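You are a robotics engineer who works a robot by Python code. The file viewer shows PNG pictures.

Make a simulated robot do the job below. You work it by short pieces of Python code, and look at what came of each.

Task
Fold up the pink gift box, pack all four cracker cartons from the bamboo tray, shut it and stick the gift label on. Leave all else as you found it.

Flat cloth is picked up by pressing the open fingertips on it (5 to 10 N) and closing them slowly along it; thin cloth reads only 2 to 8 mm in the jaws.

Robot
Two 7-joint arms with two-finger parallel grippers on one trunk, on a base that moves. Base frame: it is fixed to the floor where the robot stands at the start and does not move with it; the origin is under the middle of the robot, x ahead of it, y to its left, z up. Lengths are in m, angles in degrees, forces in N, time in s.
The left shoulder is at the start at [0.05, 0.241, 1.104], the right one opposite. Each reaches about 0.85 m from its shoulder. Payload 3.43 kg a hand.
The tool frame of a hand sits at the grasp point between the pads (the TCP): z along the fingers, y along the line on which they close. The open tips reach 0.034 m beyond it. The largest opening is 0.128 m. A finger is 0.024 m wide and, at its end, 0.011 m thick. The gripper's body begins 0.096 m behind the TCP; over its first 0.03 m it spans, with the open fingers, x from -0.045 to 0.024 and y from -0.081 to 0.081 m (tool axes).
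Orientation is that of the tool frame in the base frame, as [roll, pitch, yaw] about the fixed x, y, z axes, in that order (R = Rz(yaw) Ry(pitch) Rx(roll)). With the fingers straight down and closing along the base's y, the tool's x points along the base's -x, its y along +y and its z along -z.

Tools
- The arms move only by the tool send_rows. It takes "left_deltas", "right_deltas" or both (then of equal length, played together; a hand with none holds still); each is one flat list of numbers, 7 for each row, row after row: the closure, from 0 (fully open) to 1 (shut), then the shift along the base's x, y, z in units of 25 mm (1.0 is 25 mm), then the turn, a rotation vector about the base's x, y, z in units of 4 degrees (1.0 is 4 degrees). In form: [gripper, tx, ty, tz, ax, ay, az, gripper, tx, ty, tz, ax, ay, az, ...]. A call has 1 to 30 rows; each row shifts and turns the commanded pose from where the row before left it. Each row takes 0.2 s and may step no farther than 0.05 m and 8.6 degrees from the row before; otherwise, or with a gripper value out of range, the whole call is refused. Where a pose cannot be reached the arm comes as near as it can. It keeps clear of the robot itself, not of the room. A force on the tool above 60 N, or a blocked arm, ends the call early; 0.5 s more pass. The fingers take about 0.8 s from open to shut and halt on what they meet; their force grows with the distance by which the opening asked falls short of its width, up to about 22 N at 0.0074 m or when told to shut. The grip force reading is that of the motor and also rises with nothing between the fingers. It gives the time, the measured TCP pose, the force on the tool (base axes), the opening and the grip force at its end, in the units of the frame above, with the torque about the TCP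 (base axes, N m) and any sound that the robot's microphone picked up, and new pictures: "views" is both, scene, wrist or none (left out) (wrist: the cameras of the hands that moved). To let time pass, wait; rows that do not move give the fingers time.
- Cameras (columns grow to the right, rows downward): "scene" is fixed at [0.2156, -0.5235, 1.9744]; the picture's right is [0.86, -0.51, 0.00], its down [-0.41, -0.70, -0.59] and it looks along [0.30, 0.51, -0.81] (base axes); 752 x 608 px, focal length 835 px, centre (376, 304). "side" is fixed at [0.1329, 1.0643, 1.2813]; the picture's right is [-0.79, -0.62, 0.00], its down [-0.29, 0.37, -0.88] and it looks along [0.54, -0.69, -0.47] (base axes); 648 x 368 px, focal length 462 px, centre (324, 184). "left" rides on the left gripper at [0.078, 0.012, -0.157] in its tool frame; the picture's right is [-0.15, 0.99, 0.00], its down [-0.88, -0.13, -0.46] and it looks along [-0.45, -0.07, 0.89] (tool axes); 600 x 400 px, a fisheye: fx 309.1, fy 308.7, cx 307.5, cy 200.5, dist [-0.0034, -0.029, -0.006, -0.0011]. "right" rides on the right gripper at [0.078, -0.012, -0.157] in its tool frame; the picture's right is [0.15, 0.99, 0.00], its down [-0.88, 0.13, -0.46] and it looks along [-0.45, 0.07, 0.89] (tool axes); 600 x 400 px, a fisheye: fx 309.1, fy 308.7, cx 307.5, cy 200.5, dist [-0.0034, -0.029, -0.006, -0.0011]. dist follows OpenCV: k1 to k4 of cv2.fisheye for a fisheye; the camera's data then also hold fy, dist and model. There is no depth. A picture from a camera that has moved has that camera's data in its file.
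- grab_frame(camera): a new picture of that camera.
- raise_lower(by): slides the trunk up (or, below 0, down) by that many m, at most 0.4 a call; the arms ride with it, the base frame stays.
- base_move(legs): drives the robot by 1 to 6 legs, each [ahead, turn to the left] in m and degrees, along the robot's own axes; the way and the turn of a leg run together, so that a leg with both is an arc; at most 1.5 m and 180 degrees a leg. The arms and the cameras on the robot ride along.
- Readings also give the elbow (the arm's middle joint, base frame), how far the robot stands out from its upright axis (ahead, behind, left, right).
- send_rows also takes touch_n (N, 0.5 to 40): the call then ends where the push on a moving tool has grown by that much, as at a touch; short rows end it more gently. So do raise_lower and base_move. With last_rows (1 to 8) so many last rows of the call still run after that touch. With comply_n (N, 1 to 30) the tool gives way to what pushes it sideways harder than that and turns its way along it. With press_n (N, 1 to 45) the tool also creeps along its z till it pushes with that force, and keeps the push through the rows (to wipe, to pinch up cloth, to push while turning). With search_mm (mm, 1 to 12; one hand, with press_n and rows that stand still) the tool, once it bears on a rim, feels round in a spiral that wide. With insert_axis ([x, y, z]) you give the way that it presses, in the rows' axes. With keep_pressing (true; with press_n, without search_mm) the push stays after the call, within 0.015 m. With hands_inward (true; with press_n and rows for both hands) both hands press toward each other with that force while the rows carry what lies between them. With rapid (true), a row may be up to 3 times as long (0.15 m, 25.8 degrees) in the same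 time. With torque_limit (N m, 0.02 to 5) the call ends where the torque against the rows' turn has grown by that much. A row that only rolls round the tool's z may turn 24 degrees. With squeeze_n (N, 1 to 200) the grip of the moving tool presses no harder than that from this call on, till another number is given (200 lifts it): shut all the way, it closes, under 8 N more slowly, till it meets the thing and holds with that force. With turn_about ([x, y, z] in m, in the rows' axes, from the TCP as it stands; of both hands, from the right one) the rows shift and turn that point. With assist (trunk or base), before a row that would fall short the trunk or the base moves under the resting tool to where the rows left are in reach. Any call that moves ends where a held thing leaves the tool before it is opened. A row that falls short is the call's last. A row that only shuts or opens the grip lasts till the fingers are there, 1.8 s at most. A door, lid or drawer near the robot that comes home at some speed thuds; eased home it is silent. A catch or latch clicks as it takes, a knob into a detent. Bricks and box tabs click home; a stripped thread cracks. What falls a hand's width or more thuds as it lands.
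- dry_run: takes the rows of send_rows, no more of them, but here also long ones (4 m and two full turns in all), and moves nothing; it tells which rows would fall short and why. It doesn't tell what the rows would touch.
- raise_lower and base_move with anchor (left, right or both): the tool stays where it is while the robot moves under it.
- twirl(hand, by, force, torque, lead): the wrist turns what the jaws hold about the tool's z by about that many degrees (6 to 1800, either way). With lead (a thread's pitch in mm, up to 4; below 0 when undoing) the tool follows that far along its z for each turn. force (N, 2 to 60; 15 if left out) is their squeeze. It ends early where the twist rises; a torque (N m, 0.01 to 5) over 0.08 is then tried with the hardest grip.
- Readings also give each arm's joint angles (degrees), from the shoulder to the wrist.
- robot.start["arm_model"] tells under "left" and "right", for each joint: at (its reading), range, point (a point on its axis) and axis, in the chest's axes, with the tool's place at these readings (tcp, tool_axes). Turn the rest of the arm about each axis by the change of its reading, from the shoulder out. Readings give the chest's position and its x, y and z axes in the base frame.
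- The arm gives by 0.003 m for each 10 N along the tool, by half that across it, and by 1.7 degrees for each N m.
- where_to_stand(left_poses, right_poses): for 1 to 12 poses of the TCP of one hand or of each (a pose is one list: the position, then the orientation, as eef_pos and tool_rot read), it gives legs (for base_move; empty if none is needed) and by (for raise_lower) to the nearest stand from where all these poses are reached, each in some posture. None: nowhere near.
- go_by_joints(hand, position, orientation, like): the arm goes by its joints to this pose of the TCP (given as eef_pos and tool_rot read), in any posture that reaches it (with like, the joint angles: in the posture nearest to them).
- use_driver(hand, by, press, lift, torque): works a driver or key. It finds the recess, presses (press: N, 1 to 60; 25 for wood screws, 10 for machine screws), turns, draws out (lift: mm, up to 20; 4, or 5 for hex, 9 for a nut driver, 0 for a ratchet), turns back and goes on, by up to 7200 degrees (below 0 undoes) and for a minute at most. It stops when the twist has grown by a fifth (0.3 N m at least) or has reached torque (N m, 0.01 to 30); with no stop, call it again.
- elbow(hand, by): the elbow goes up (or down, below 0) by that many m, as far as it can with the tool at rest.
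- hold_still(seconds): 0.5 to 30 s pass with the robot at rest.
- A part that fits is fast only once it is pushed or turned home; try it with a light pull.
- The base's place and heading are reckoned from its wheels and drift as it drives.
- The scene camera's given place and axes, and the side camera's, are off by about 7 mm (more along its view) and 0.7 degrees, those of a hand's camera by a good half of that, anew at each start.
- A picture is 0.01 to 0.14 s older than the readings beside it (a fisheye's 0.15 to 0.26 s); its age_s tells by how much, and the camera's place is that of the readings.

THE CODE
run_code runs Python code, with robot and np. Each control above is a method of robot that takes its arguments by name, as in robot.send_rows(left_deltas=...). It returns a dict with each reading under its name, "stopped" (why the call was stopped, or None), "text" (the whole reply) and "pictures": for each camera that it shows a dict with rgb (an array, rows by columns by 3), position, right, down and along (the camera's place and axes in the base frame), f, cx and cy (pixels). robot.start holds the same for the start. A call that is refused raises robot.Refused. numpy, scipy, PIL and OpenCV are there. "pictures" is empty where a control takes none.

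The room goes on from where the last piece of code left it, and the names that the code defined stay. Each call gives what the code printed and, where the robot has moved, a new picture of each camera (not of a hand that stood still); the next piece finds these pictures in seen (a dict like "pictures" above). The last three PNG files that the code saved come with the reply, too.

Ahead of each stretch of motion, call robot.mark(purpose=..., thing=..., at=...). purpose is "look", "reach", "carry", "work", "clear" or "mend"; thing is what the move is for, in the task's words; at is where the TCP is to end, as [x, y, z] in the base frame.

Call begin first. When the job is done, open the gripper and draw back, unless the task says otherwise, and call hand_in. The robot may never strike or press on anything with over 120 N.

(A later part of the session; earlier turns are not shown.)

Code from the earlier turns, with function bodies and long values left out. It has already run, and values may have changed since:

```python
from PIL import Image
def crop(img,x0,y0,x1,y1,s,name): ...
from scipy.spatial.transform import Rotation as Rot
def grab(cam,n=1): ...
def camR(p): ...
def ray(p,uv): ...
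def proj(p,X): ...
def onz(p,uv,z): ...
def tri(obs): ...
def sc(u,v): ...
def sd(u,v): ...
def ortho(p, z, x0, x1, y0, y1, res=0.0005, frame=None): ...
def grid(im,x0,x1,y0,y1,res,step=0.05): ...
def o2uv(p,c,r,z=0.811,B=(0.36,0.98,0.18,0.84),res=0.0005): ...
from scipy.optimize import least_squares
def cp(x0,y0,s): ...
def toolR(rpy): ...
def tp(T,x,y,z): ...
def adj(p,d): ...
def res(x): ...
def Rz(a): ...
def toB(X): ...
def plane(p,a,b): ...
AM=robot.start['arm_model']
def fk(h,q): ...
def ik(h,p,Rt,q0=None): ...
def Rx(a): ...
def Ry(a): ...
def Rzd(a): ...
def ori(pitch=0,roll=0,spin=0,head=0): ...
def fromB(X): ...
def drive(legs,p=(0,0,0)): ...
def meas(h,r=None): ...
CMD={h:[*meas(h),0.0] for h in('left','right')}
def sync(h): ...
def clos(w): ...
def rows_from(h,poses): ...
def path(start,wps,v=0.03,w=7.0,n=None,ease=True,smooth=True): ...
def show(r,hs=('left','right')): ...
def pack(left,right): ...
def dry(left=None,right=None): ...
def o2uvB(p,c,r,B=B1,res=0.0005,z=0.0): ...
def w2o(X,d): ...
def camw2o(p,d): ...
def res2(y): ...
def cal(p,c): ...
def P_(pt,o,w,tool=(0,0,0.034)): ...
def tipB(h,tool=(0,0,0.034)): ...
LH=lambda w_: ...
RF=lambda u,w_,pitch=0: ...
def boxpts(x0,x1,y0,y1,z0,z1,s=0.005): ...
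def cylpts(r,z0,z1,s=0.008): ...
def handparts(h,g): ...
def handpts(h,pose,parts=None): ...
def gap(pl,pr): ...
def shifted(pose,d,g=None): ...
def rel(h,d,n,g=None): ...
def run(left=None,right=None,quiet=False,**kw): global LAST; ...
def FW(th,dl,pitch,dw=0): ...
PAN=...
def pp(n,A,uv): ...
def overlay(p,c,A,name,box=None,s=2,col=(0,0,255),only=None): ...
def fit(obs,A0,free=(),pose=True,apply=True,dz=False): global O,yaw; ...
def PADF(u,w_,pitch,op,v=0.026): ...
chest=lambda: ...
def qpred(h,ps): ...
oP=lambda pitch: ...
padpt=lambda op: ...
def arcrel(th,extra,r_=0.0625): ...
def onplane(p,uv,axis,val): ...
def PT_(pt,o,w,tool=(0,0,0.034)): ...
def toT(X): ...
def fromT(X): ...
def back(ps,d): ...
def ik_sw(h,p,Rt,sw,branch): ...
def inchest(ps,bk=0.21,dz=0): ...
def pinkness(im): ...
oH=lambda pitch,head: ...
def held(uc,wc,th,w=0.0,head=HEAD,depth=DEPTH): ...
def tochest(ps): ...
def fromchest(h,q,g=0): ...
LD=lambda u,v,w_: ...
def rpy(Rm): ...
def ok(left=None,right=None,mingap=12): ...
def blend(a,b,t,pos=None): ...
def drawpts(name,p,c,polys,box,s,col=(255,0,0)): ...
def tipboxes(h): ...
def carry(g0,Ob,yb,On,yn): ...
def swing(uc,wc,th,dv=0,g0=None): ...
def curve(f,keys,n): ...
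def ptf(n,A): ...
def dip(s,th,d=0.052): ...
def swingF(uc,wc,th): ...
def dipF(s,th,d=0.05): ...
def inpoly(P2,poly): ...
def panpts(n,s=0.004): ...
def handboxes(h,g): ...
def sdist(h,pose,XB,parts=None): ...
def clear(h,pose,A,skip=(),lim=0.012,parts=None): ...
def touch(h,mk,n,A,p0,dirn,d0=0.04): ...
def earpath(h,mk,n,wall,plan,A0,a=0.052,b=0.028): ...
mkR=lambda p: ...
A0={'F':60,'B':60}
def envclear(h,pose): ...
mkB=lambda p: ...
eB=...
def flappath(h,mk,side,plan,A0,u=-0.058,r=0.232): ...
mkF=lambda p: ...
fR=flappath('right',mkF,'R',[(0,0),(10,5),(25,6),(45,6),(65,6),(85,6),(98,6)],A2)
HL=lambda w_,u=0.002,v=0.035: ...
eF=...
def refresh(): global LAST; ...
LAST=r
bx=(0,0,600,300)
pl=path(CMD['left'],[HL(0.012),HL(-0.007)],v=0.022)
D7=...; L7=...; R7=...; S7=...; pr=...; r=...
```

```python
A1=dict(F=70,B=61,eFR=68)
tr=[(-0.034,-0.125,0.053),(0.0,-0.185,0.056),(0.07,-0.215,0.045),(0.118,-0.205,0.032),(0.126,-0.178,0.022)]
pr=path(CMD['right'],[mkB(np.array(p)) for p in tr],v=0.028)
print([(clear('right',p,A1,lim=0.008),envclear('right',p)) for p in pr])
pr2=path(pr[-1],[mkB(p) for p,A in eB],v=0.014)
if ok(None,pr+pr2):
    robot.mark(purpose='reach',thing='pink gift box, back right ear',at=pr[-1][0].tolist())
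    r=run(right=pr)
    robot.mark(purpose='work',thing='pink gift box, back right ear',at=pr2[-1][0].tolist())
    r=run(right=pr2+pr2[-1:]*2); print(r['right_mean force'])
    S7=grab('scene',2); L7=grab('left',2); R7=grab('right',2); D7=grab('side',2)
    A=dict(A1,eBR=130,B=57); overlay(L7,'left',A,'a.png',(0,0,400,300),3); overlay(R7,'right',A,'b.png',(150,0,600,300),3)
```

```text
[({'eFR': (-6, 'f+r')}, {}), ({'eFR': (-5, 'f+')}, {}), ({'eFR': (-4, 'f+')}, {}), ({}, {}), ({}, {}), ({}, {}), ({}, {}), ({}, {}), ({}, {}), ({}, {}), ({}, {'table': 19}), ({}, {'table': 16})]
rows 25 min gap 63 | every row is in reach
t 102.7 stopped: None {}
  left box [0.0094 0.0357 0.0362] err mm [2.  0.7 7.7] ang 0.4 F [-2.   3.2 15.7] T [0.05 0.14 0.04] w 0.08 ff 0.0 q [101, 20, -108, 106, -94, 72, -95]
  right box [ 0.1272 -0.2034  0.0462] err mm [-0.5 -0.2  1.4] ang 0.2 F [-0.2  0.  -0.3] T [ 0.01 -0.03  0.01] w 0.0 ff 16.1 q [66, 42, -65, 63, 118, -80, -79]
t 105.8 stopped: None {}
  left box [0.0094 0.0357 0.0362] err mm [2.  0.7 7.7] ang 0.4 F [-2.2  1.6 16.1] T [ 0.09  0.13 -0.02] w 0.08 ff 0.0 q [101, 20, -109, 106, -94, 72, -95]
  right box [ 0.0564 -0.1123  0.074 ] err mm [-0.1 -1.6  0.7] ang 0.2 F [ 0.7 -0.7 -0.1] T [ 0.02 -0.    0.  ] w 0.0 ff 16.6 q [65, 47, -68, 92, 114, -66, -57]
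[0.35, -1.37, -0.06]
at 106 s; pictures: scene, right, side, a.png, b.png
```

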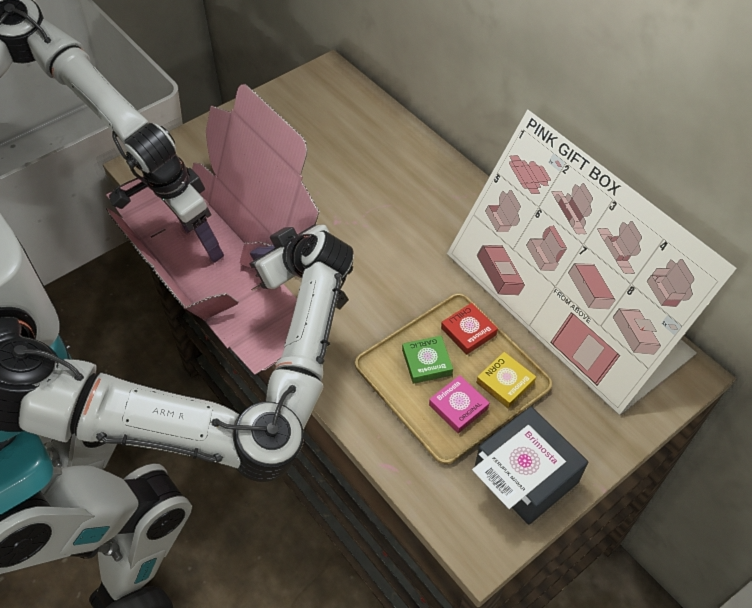

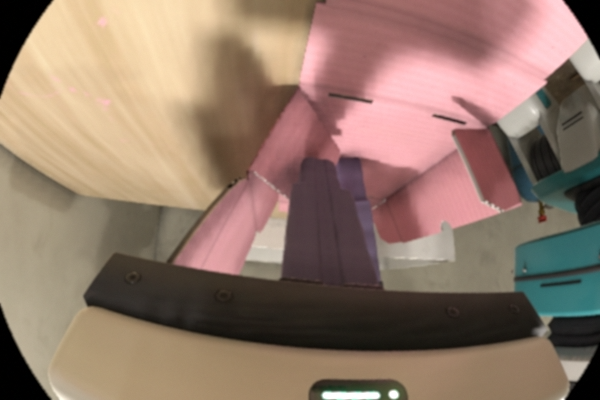

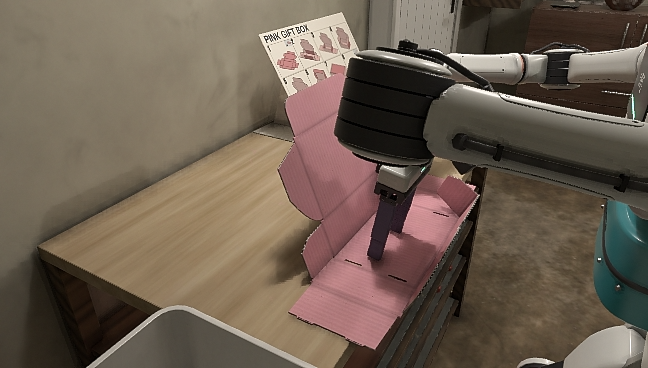

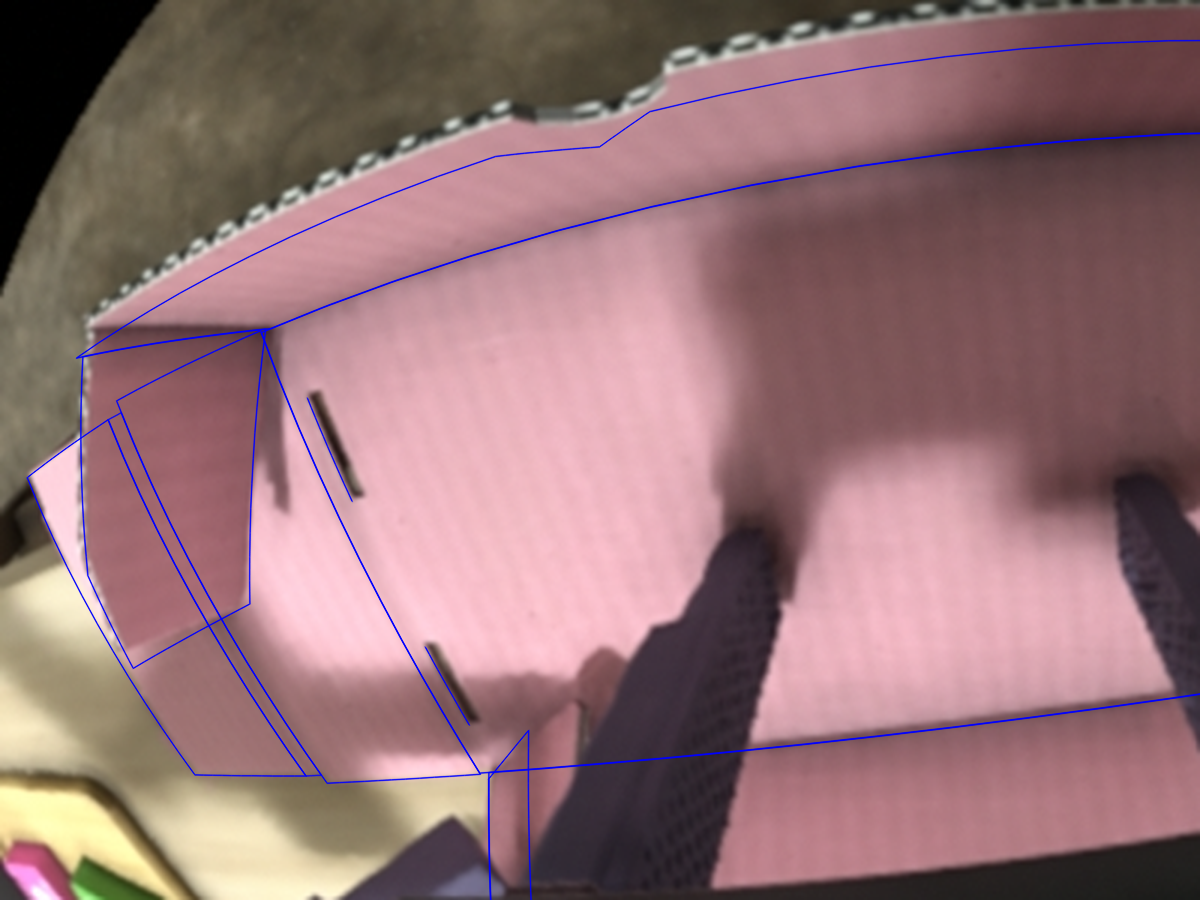

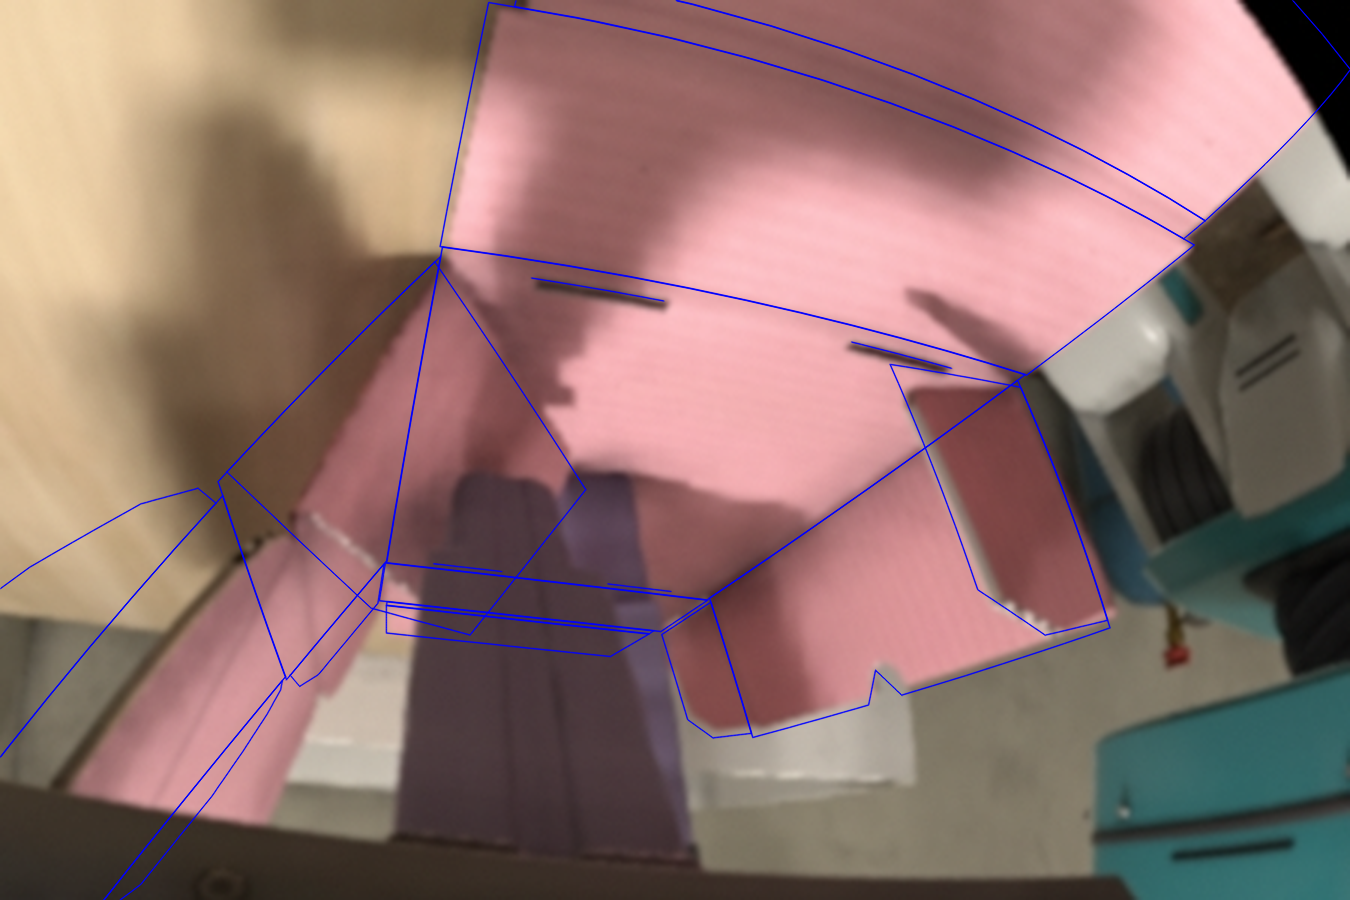

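```python
A2=dict(F=66,B=70,eFR=69,eBR=69)
tr=[mkB(np.array((0.04,-0.13,0.056))),mkB(np.array((0.0,-0.20,0.058))),mkF(np.array((-0.05,-0.275,0.035))),mkF(np.array((-0.06,-0.292,0.0))),mkF(np.array((-0.06,-0.278,-0.035))),mkF(np.array((-0.059,-0.24,-0.046)))]
pr=path(CMD['right'],tr,v=0.028)
print([(clear('right',p,A2,lim=0.008),envclear('right',p)) for p in pr])
pr2=path(pr[-1],[mkF(p) for p,A in fR],v=0.018)
print([envclear('right',p) for p in pr2])
if ok(None,pr) and ok(None,pr+pr2[:14]):
    robot.mark(purpose='reach',thing='pink gift box, right side wall',at=pr[-1][0].tolist())
    r=run(right=pr)
    robot.mark(purpose='work',thing='pink gift box, right side wall',at=pr2[-1][0].tolist())
    r=run(right=pr2+pr2[-1:]*2); print(r['right_mean force'])
    S7=grab('scene',2); L7=grab('left',2); R7=grab('right',2); D7=grab('side',2)
    A=dict(A2,eBR=97,eFR=97,SR=97,TR=6,IR=6); overlay(L7,'left',A,'a.png',(0,0,400,300),3); overlay(D7,'side',A,'b.png',(330,120,540,300),5)
```

```text
[({'eBR': (-4, 'f-r')}, {}), ({'eBR': (-5, 'f+')}, {}), ({'eBR': (-3, 'f+')}, {}), ({}, {}), ({}, {}), ({}, {}), ({}, {}), ({}, {}), ({}, {}), ({}, {'table': 16}), ({}, {'table': 18}), ({}, {'table': 18}), ({}, {'table': 17}), ({}, {'table': 17})]
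[{'table': 16}, {'table': 16}, {'table': 16}, {'table': 16}, {}, {}, {}, {}, {}, {}, {}, {}, {}, {}, {}, {}]
rows 14 min gap 71 | every row is in reach
rows 28 min gap 71 | every row is in reach
t 109.0 stopped: None {}
  left box [0.0095 0.0357 0.0362] err mm [2.1 0.7 7.7] ang 0.4 F [-1.9  3.1 14.5] T [ 0.08  0.13 -0.01] w 0.08 ff 0.0 q [101, 20, -109, 106, -94, 72, -95]
  right box [-0.066  -0.2649 -0.0225] err mm [ 0.1 -0.2  1.2] ang 0.1 F [ 1.1 -0.1 -0.1] T [-0.04  0.04  0.02] w 0.0 ff 16.1 q [38, 86, -71, 115, 129, -35, -91]
t 112.7 stopped: None {}
  left box [0.0095 0.0356 0.0362] err mm [2.1 0.6 7.7] ang 0.4 F [-1.4  3.1 15.6] T [ 0.14  0.15 -0.02] w 0.08 ff 0.1 q [101, 20, -109, 106, -95, 72, -95]
  right box [-0.0648 -0.1237  0.1375] err mm [ 0.3 -1.9  0.3] ang 0.3 F [-0.7 -1.4 -1.2] T [ 0.01 -0.    0.  ] w 0.0 ff 16.2 q [60, 72, -60, 136, 97, -50, -26]
[0.54, -0.85, -0.63]
at 113 s; pictures: scene, right, side, a.png, b.png
```

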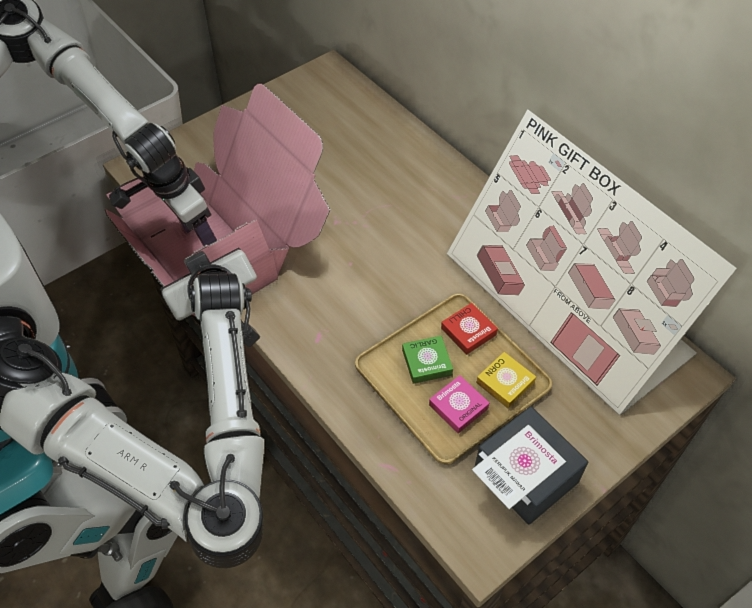

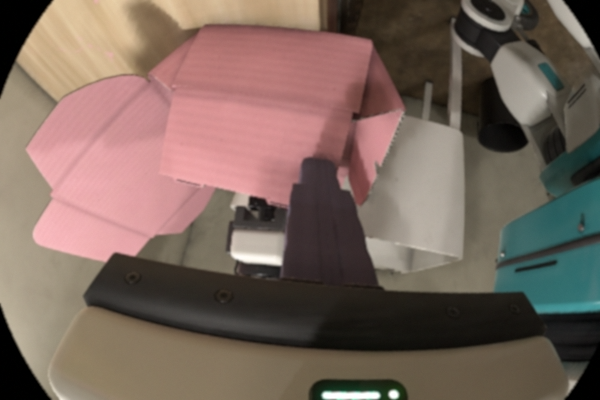

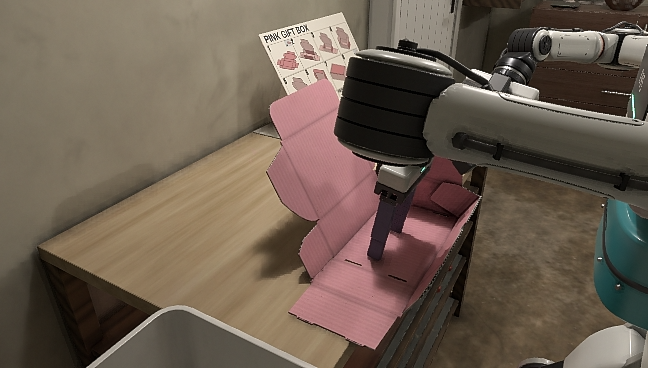

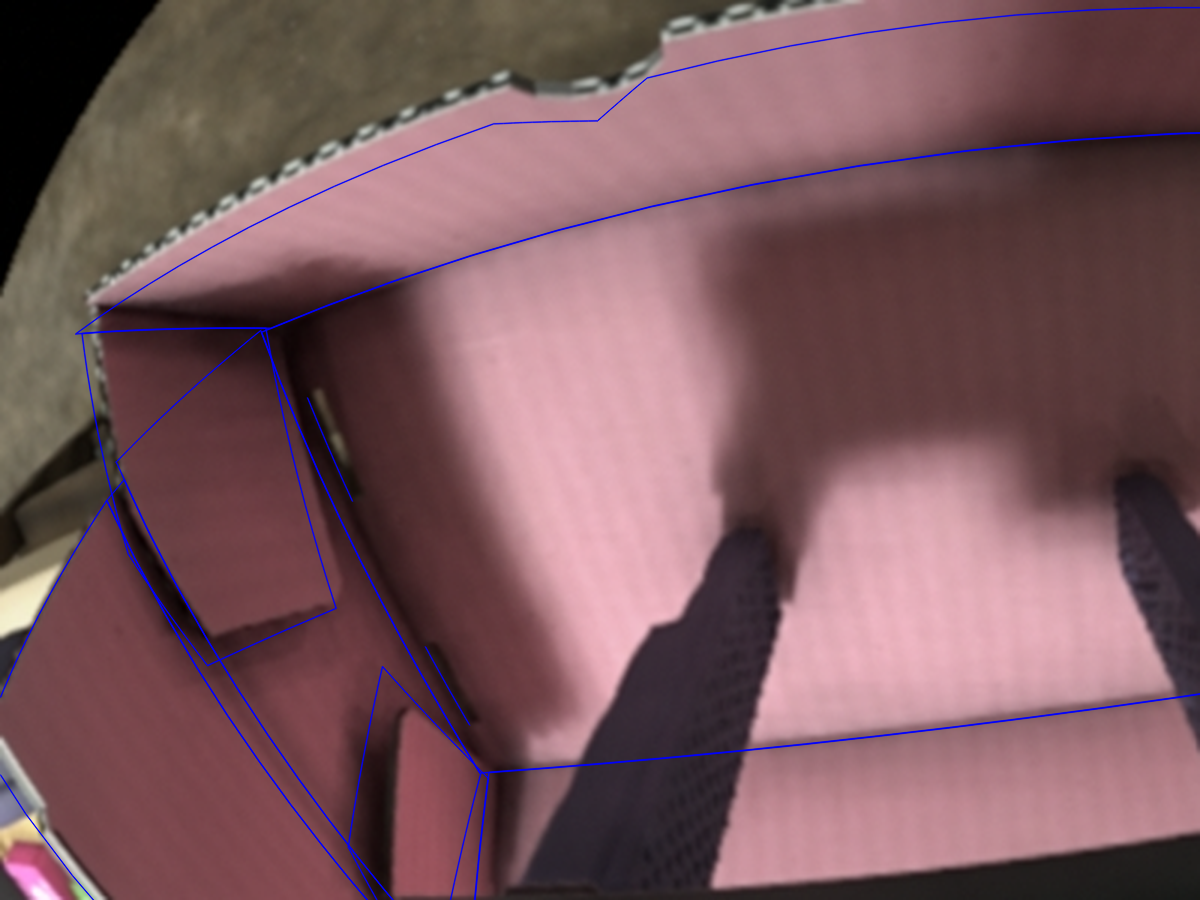

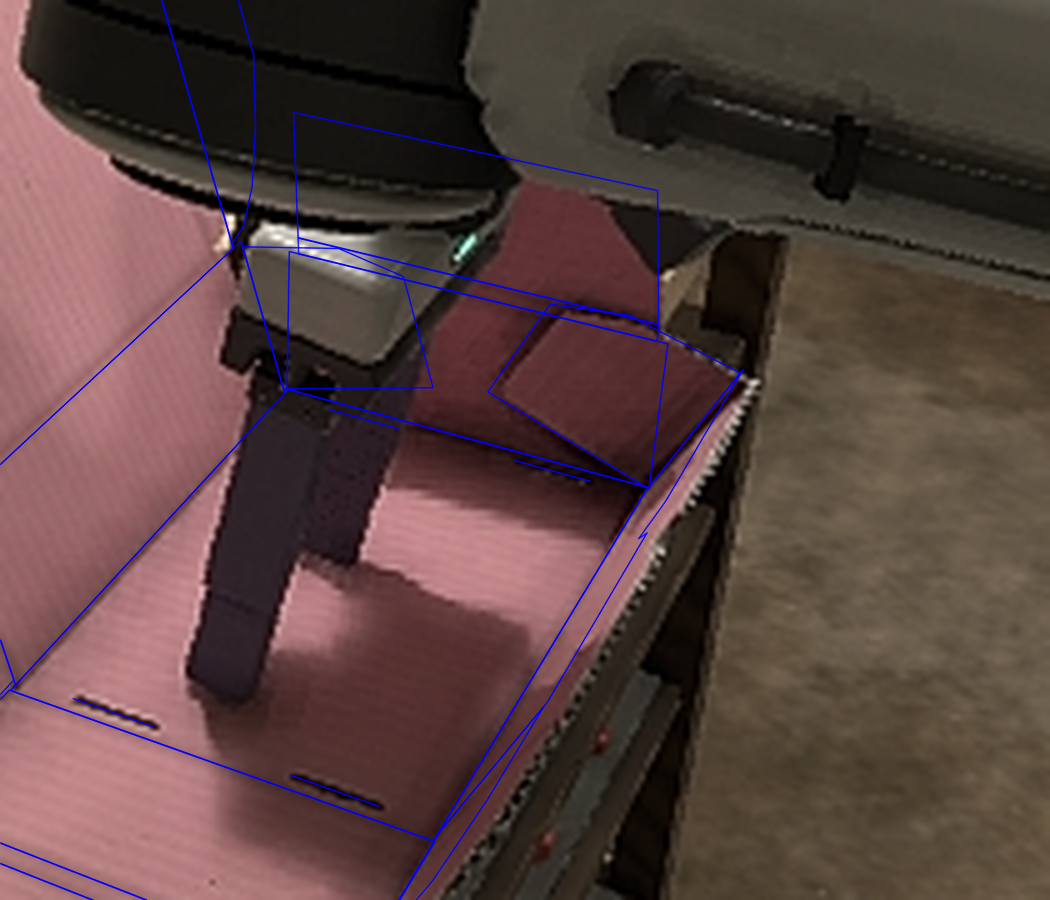

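```python
import inspect
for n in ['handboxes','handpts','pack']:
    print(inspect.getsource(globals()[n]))
print(PAN)
show(LAST)
print(LAST['text'])
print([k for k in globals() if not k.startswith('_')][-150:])
```

```text
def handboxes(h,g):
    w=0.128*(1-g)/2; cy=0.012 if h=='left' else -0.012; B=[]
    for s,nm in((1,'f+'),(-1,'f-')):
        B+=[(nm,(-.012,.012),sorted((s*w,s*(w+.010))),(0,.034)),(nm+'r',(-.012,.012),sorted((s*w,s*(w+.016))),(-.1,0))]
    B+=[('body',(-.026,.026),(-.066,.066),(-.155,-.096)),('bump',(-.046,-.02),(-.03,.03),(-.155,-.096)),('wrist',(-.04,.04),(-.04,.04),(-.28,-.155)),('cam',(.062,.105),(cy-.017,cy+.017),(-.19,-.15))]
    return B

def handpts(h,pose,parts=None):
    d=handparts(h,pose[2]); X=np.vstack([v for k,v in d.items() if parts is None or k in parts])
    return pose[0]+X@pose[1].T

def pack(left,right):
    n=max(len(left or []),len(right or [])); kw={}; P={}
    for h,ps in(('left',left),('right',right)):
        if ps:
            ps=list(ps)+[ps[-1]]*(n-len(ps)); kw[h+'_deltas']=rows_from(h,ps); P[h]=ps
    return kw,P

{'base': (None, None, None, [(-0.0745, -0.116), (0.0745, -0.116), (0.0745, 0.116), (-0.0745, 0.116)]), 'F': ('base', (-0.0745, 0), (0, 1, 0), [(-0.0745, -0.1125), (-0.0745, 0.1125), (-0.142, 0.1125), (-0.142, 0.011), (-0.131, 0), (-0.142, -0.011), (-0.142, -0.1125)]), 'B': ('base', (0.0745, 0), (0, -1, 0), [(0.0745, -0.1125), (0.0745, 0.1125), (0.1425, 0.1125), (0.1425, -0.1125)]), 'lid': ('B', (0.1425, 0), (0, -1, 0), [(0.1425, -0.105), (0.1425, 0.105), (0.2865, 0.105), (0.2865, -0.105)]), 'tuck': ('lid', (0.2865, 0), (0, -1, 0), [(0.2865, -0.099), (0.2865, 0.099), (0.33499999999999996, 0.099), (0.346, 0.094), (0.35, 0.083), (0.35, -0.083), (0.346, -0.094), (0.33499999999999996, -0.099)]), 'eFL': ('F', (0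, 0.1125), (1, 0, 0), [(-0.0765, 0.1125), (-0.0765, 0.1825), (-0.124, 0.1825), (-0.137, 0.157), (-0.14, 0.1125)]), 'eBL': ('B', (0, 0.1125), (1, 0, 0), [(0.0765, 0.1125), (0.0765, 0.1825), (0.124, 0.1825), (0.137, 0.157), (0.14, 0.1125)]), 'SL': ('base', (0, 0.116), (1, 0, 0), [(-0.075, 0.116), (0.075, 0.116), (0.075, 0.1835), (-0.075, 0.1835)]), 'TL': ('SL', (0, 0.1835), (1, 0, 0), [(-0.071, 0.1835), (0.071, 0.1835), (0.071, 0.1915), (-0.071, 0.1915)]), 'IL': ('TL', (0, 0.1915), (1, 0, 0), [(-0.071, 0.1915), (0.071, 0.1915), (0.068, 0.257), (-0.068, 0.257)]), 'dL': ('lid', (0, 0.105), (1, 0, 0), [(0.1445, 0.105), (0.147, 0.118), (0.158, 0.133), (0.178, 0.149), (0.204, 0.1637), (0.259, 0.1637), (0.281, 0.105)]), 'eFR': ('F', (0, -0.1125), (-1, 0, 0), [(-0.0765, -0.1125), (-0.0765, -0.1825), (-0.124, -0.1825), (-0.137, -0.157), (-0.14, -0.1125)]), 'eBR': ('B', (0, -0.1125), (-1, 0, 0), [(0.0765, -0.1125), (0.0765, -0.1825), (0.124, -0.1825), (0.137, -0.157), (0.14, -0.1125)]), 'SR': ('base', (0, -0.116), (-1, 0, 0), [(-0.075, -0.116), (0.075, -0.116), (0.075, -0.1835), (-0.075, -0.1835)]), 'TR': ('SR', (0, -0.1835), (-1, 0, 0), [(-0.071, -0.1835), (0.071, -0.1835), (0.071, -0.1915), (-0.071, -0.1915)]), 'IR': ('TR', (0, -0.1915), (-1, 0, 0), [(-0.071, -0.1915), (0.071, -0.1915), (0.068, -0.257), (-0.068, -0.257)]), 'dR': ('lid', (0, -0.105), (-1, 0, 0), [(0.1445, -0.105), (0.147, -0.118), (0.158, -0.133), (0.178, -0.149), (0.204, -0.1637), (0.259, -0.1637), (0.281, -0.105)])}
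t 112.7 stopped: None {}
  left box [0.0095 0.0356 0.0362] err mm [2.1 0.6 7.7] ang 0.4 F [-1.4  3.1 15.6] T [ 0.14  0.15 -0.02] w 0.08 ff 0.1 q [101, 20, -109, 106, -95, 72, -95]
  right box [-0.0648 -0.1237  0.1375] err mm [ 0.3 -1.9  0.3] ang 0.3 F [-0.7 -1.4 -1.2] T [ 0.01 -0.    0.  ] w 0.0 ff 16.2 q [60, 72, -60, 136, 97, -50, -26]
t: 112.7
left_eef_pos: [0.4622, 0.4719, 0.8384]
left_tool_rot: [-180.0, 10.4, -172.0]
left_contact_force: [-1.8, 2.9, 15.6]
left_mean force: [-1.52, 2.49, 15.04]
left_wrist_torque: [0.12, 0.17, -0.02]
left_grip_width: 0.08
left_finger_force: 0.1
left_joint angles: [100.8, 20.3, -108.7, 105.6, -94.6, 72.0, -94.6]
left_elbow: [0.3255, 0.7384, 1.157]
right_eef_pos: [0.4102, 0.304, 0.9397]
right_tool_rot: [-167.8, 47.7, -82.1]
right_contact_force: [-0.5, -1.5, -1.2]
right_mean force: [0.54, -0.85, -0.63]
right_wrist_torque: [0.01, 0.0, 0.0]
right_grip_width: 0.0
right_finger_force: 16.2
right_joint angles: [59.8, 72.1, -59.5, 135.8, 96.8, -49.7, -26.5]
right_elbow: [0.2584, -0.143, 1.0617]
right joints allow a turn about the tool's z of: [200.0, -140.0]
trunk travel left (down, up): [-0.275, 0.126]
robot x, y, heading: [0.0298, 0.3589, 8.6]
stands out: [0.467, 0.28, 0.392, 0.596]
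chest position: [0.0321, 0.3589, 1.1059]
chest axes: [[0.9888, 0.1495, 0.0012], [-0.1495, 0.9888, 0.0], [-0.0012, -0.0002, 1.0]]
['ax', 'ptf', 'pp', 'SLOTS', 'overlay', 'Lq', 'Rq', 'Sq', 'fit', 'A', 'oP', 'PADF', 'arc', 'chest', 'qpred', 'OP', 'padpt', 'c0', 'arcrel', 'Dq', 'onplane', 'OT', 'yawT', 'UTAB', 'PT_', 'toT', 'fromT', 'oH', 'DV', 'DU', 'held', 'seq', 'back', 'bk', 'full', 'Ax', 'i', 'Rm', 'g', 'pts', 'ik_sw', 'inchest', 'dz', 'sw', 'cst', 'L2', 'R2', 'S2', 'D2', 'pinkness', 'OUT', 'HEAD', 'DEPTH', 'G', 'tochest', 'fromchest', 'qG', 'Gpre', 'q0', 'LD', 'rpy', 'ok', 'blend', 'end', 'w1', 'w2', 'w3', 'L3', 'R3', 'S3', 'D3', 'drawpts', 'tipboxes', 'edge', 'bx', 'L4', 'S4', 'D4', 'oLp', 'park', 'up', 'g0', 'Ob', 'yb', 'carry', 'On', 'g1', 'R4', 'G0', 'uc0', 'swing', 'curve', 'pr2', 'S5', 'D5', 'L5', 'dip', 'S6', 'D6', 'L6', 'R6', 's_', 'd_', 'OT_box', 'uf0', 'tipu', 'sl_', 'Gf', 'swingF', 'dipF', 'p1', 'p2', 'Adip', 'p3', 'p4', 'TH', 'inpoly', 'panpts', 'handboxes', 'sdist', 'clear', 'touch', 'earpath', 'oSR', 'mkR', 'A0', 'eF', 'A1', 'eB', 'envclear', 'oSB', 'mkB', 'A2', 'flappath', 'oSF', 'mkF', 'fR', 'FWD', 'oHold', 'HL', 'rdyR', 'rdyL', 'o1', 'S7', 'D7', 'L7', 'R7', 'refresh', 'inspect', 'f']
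at 113 s; pictures: none, as the robot has not moved
```

```python
S8=grab('scene',4); D8=grab('side',4); L8=grab('left',3); R8=grab('right',3)
print(A)
Anow=dict(F=72,B=72,eFR=97,eBR=97,SR=97)
overlay(S8,'scene',None,'a.png',s=2)
overlay(D8,'side',None,'b.png',s=2)
im=np.vstack([L8['rgb'],R8['rgb']]); Image.fromarray(im).resize((900,1200),Image.LANCZOS).save('c.png')
```

```text
{'F': 66, 'B': 70, 'eFR': 97, 'eBR': 97, 'SR': 97, 'TR': 6, 'IR': 6}
at 113 s; pictures: a.png, b.png, c.png
```

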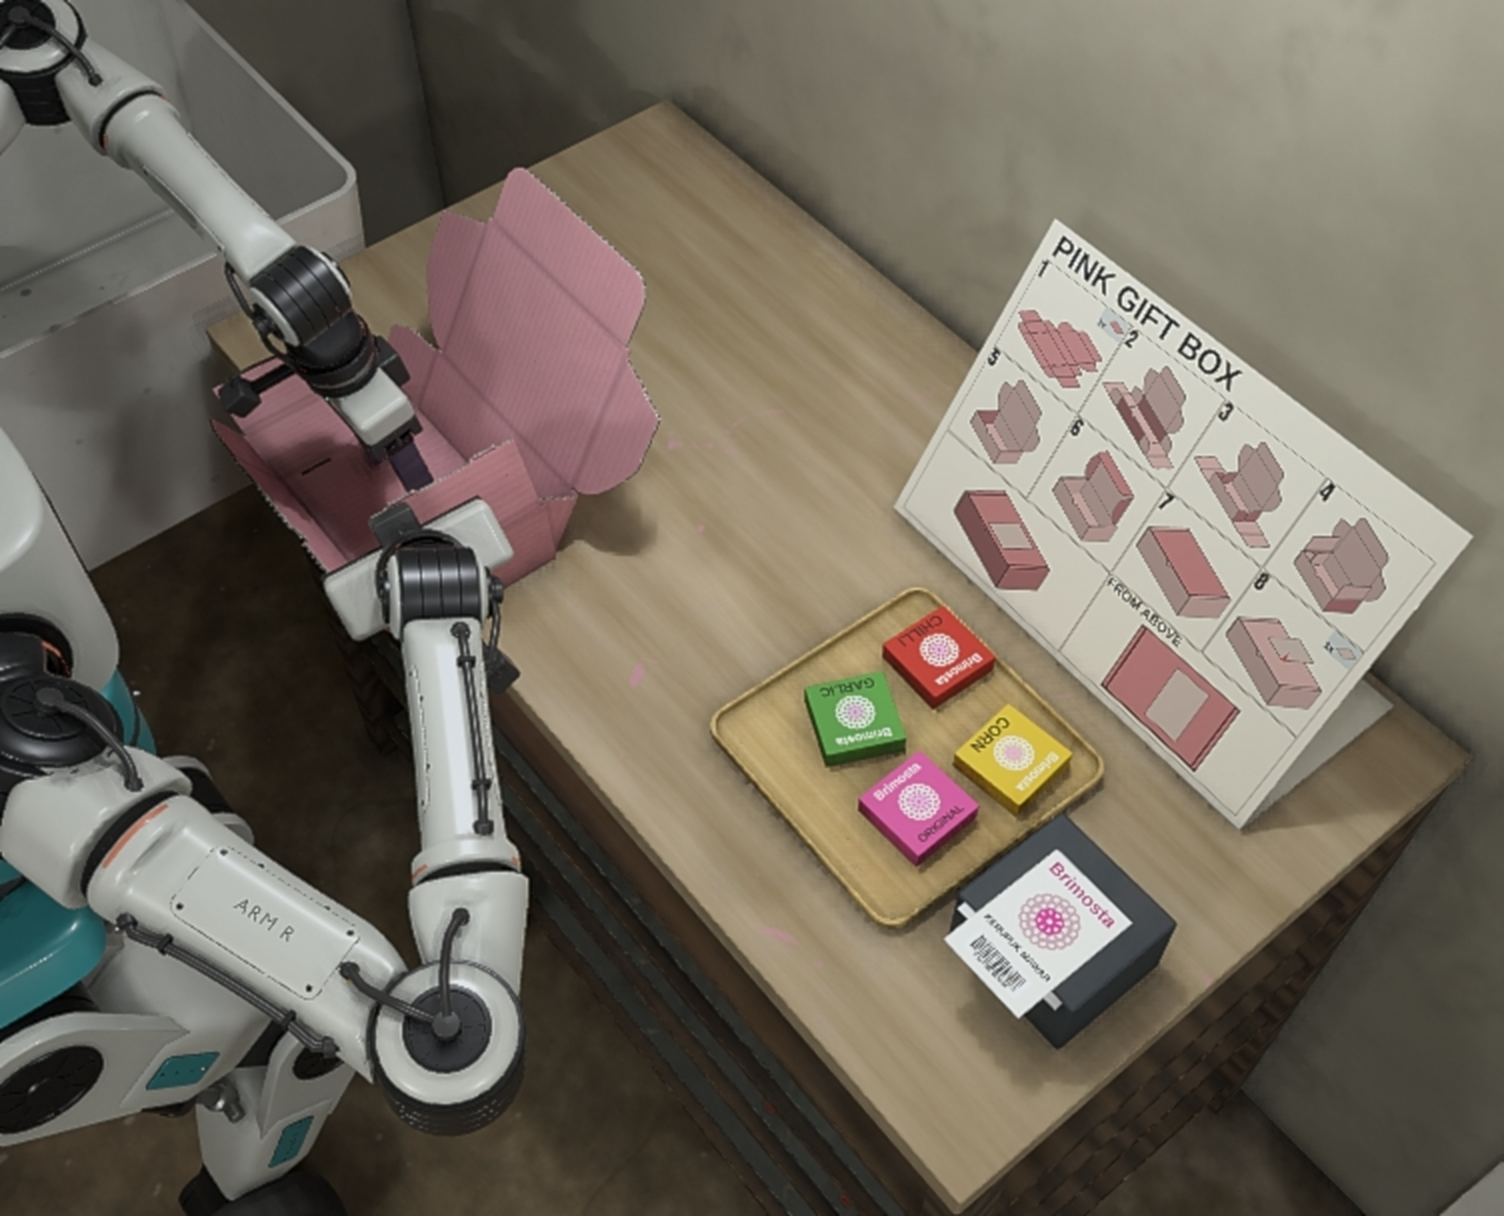

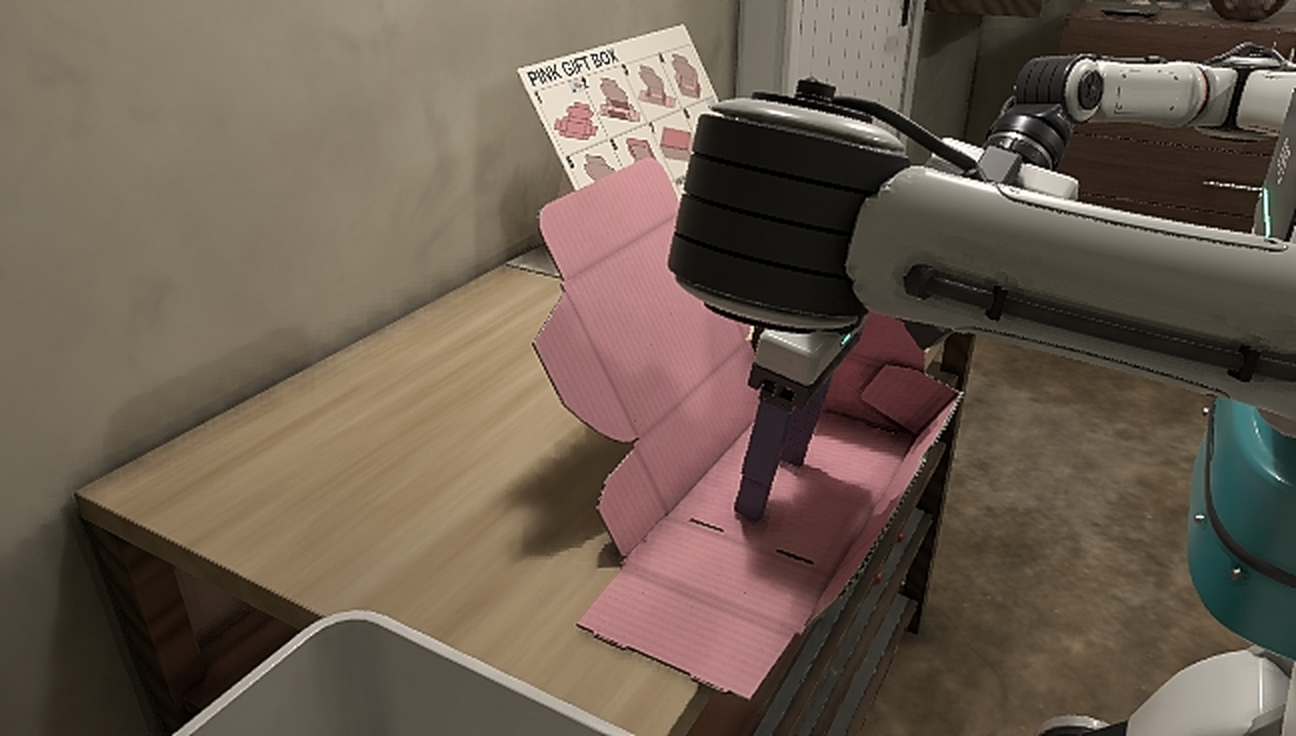

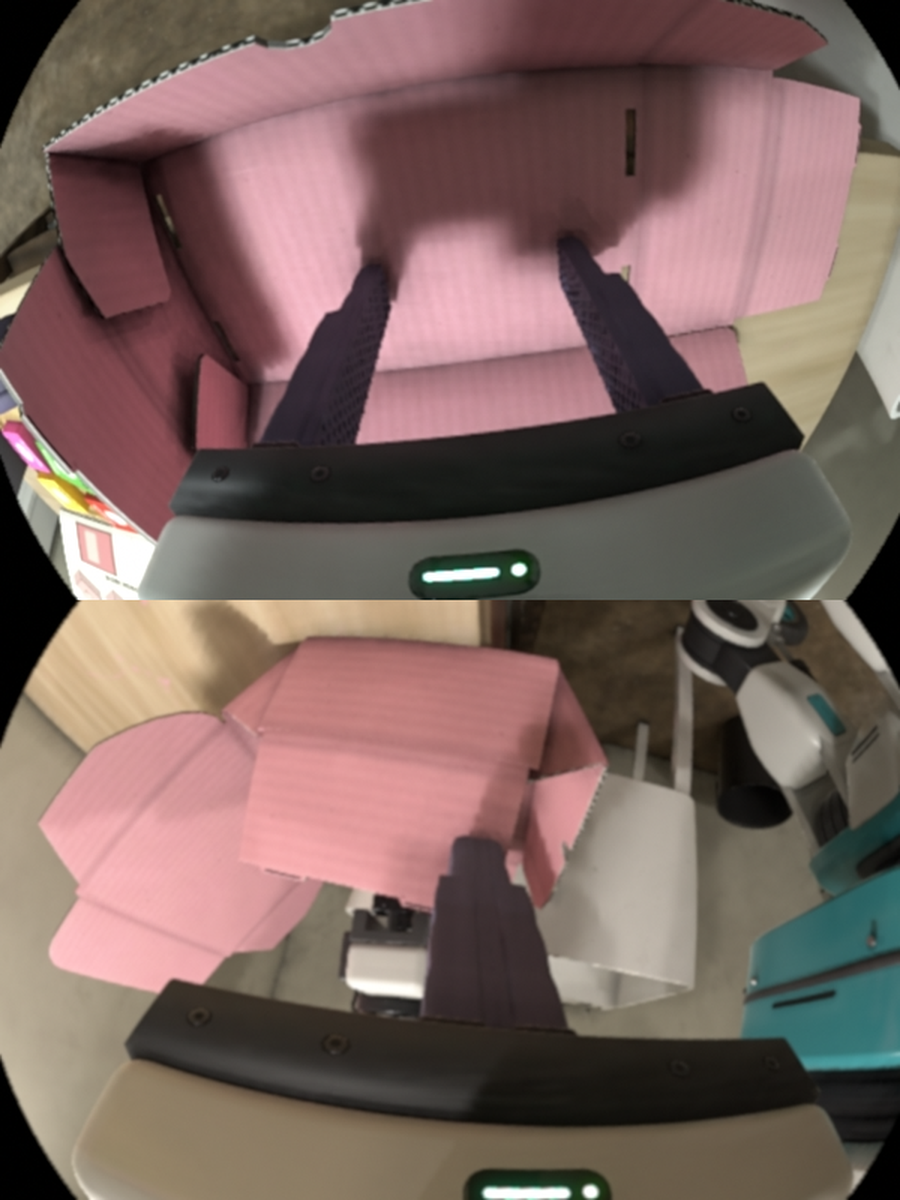

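```python
c,Ax=chest()
def qtest(h,poses,dz=0.0,q0=None):
    c,Ax=chest(); c=c+[0,0,dz]; q=np.array(LAST[h+'_joint angles']) if q0 is None else np.array(q0); out=[]
    for p,Rm,g in poses:
        q,e,a=ik(h,Ax@(p-c),Ax@Rm,q); out.append((q.round().astype(int).tolist(),round(e,1),round(a,1)))
    return out
print(np.array(AM['left']['range']).round().tolist())
A0=dict(F=66,B=68,eFR=69,eBR=69,SR=50,eFL=69,eBL=69)
for dz in(0,0.06,0.11):
  for o in[(50,0,0),(45,-10,0),(45,10,0),(40,0,0),(55,0,0)]:
    ps=P_((-0.05,0.235,-0.025),ori(*o),0.0)
    pth=path(CMD['left'],[P_((-0.1,0.2,0.1),ori(12,-30,0),0),ps])
    print(dz,o,qtest('left',pth,dz)[-1],envclear('left',ps))
```

```text
[[-66.0, 170.0], [-23.0, 147.0], [-147.0, 147.0], [2.0, 144.0], [-164.0, 164.0], [-115.0, 115.0], [-172.0, 172.0]]
0 (50, 0, 0) ([-32, 18, 7, 143, -163, 61, -171], np.float64(28.3), np.float64(5.0)) {'table': 9}
0 (45, -10, 0) ([-27, 52, -5, 143, -163, 58, -129], np.float64(21.0), np.float64(1.2)) {'table': 8}
0 (45, 10, 0) ([101, 38, -146, 143, -163, 86, -58], np.float64(24.5), np.float64(2.8)) {'table': 8}
0 (40, 0, 0) ([22, 69, -56, 143, -163, 74, -107], np.float64(25.2), np.float64(1.1)) {'table': 7}
0 (55, 0, 0) ([-38, 18, 8, 143, -163, 50, -171], np.float64(24.8), np.float64(5.6)) {'table': 10}
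0.06 (50, 0, 0) ([-37, 19, 5, 139, -163, 52, -171], np.float64(19.8), np.float64(6.0)) {'table': 9}
0.06 (45, -10, 0) ([-33, 17, 3, 139, -163, 59, -165], np.float64(0.0), np.float64(0.0)) {'table': 8}
0.06 (45, 10, 0) ([94, 32, -146, 139, -163, 89, -54], np.float64(19.9), np.float64(5.3)) {'table': 8}
0.06 (40, 0, 0) ([-22, 39, -7, 140, -163, 71, -147], np.float64(15.3), np.float64(4.6)) {'table': 7}
0.06 (55, 0, 0) ([-41, 19, 6, 137, -163, 41, -171], np.float64(22.1), np.float64(6.7)) {'table': 10}
0.11 (50, 0, 0) ([-37, 20, 3, 129, -163, 42, -171], np.float64(21.3), np.float64(7.0)) {'table': 9}
0.11 (45, -10, 0) ([-35, 13, 3, 130, -163, 50, -171], np.float64(0.1), np.float64(0.0)) {'table': 8}
0.11 (45, 10, 0) ([-32, 25, 2, 132, -163, 55, -171], np.float64(38.1), np.float64(12.5)) {'table': 8}
0.11 (40, 0, 0) ([-30, 18, 2, 132, -163, 61, -171], np.float64(17.2), np.float64(5.7)) {'table': 7}
0.11 (55, 0, 0) ([-40, 20, 3, 127, -163, 32, -171], np.float64(23.5), np.float64(7.8)) {'table': 10}
at 113 s; pictures: none, as the robot has not moved
```

```python
import itertools,time
lo,hi=np.array(AM['left']['range']).T
def marg(q,h='left'):
    lo,hi=np.array(AM[h]['range']).T; return np.minimum(q-lo,hi-q).min()
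def ikc(h,pose,dz,q0):
    """IK that prefers the middle of the joint ranges"""
    c,Ax=chest(); c=c+[0,0,dz]; p,Rt=Ax@(pose[0]-c),Ax@pose[1]
    lo,hi=np.array(AM[h]['range']).T; mid=(lo+hi)/2; hw=(hi-lo)/2
    def f(q):
        a,b,_=fk(h,q); return np.r_[(a-p)*1000,Rot.from_matrix(b@Rt.T).as_rotvec()*300,((q-mid)/hw)**6*1.0]
    s=least_squares(f,np.clip(q0,lo+1,hi-1),bounds=(lo+.5,hi-.5),max_nfev=40); r=f(s.x)
    return s.x,np.linalg.norm(r[:6])
t0=time.time(); q00=np.array(LAST['left_joint angles'])
for dz in(0,0.11):
  for pitch,roll,spin in[(45,20,0),(45,35,0),(45,35,45),(45,20,45),(45,0,45),(45,0,90),(45,-15,45),(45,-15,90),(45,-25,0),(45,-25,45),(45,-25,90),(35,-30,90),(50,50,45)]:
    ps=P_((-0.05,0.24,-0.025),ori(pitch,roll,spin),0.0)
    q,e=ikc('left',ps,dz,q00)
    print(dz,(pitch,roll,spin),q.round().astype(int).tolist(),'err',round(e,1),'marg',round(marg(q)),envclear('left',ps))
print(time.time()-t0)
```

```text
0 (45, 20, 0) [94, 36, -142, 143, -163, 99, -65] err 14.8 marg 1 {'table': 8}
0 (45, 35, 0) [95, 18, -145, 141, -147, 108, -59] err 0.0 marg 2 {'table': 8}
0 (45, 35, 45) [95, 18, -145, 141, -147, 108, -14] err 0.0 marg 2 {'table': 5}
0 (45, 20, 45) [94, 36, -142, 143, -163, 99, -20] err 14.8 marg 1 {'table': 5}
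0 (45, 0, 45) [-23, 26, 2, 143, -163, 74, -116] err 34.8 marg 1 {'table': 5}
0 (45, 0, 90) [-23, 27, 2, 143, -163, 74, -70] err 34.9 marg 1 {'table': 9}
0 (45, -15, 45) [-35, 58, 2, 143, -159, 50, -79] err 13.7 marg 1 {'table': 5, 'sink': 14}
0 (45, -15, 90) [109, 94, -146, 143, -163, 39, -4] err 27.4 marg 1 {'table': 9}
0 (45, -25, 0) [107, 102, -146, 143, -163, 29, -95] err 14.5 marg 1 {'table': 8, 'sink': -5}
0 (45, -25, 45) [107, 102, -146, 143, -163, 29, -50] err 14.5 marg 1 {'table': 5, 'sink': -1}
0 (45, -25, 90) [107, 102, -146, 143, -163, 29, -5] err 14.5 marg 1 {'table': 9, 'sink': 12}
0 (35, -30, 90) [68, 95, -104, 137, -139, 22, -16] err 0.0 marg 7 {'table': 8, 'sink': 1}
0 (50, 50, 45) [92, 6, -146, 133, -138, 114, -16] err 15.7 marg 1 {'table': 6}
0.11 (45, 20, 0) [82, 24, -146, 128, -163, 95, -55] err 26.2 marg 1 {'table': 8}
0.11 (45, 35, 0) [75, 19, -146, 122, -162, 105, -62] err 0.0 marg 1 {'table': 8}
0.11 (45, 35, 45) [75, 19, -146, 122, -162, 105, -17] err 0.0 marg 1 {'table': 5}
0.11 (45, 20, 45) [82, 24, -146, 128, -163, 95, -10] err 26.2 marg 1 {'table': 5}
0.11 (45, 0, 45) [-30, -22, 18, 131, -163, 56, -171] err 10.1 marg 1 {'table': 5}
0.11 (45, 0, 90) [-30, -22, 18, 131, -163, 56, -126] err 10.1 marg 1 {'table': 9}
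0.11 (45, -15, 45) [-35, 15, 6, 129, -154, 48, -129] err 0.0 marg 10 {'table': 5, 'sink': 14}
0.11 (45, -15, 90) [-35, 11, 8, 129, -152, 50, -88] err 0.0 marg 12 {'table': 9}
0.11 (45, -25, 0) [-38, 40, -1, 125, -148, 31, -148] err 0.0 marg 16 {'table': 8, 'sink': -5}
0.11 (45, -25, 45) [-37, 33, 3, 125, -142, 35, -115] err 0.0 marg 19 {'table': 5, 'sink': -1}
0.11 (45, -25, 90) [-37, 31, 4, 125, -141, 36, -73] err 0.1 marg 19 {'table': 9, 'sink': 12}
0.11 (35, -30, 90) [-28, 66, -15, 122, -137, 24, -41] err 0.1 marg 22 {'table': 8, 'sink': 1}
0.11 (50, 50, 45) [69, 13, -146, 113, -161, 114, -26] err 8.8 marg 1 {'table': 6}
3.4873199462890625
at 113 s; pictures: none, as the robot has not moved
```

```python
def dry(left=None,right=None):
    k,P=pack(left,right); return robot.dry_run(**k)['text']
oPress=ori(0,0,90); HR=lambda w_,u=0.008,v=-0.03,op=0.055:P_((u,v,w_),oPress,op)
Rr=[mkF((-0.05,-0.21,0.14)),P_((0.008,-0.08,0.13),ori(0,10,90),0.055),HR(0.0)]
for o,v in[((35,-30,0),0.215),((38,-25,0),0.22),((40,-20,0),0.225),((42,-25,0),0.22),((45,-30,0),0.21),((40,-35,0),0.20),((40,-30,90),0.22)]:
    ps=P_((-0.062,v,-0.028),ori(*o),0.0)
    Ll=[shifted(CMD['left'],(0,0,0.1)),P_((-0.114,0.19,0.08),ori(12,-45,0),0),P_((-0.114,0.17,0.016),ori(12,-45,0),0),P_((-0.047,0.085,0.047),ori(12,-45,0),0),P_((-0.09,0.22,0.03),ori(*o),0),ps]
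    print(o,v,envclear('left',ps),qtest('left',Ll)[-1]); print('   ',dry(Ll,Rr)[:420])
```

```text
(35, -30, 0) 0.215 {'table': 19, 'sink': 1} ([-1, 94, -40, 141, -160, 24, -84], np.float64(0.0), np.float64(0.0))
    left hand would fall short: row 5, 6 (row 5: joint 4 at its end (1 is at the shoulder); short by 0.058 m and 12.0 degrees; another posture of the arm reaches the last pose; with assist the robot looks for a place from which the rows are in reach)
(38, -25, 0) 0.22 {'table': 19, 'sink': 9} ([97, 92, -137, 143, -163, 33, -87], np.float64(1.9), np.float64(0.2))
    left hand would fall short: row 5, 6 (row 5: joint 4 at its end (1 is at the shoulder); short by 0.069 m and 16.0 degrees; the last pose is in reach with the trunk moved by 0.05 m; with assist the robot looks for a place from which the rows are in reach)
(40, -20, 0) 0.225 {'table': 19, 'sink': 16} ([-34, 83, -6, 143, -163, 40, -94], np.float64(11.1), np.float64(1.0))
    left hand would fall short: row 5, 6 (row 5: joint 4 at its end (1 is at the shoulder); short by 0.077 m and 21.0 degrees; the last pose is in reach with the trunk moved by 0.05 m; with assist the robot looks for a place from which the rows are in reach)
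(42, -25, 0) 0.22 {'table': 20, 'sink': 9} ([106, 97, -146, 143, -163, 31, -91], np.float64(10.9), np.float64(2.2))
    left hand would fall short: row 5, 6 (row 5: joint 4 at its end (1 is at the shoulder); short by 0.077 m and 20.0 degrees; the last pose is in reach with the trunk moved by 0.05 m; with assist the robot looks for a place from which the rows are in reach)
(45, -30, 0) 0.21 {'sink': 6} ([105, 102, -146, 143, -163, 25, -92], np.float64(20.6), np.float64(3.5))
    left hand would fall short: row 5, 6 (row 5: joint 4 at its end (1 is at the shoulder); short by 0.079 m and 20.0 degrees; the last pose is in reach with the trunk moved by 0.05 m; with assist the robot looks for a place from which the rows are in reach)
(40, -35, 0) 0.2 {'table': 20, 'sink': 1} ([104, 96, -146, 141, -163, 21, -85], np.float64(9.2), np.float64(1.5))
    left hand would fall short: row 5, 6 (row 5: joint 4 at its end (1 is at the shoulder); short by 0.065 m and 13.0 degrees; another posture of the arm reaches the last pose; with assist the robot looks for a place from which the rows are in reach)
(40, -30, 90) 0.22 {'sink': 17} ([105, 97, -146, 142, -163, 26, 1], np.float64(3.0), np.float64(0.5))
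    left hand would fall short: row 5, 6 (row 5: joint 4 at its end (1 is at the shoulder); short by 0.063 m and 40.0 degrees; another posture of the arm reaches the last pose; with assist the robot looks for a place from which the rows are in reach)
at 113 s; pictures: scene, side
```

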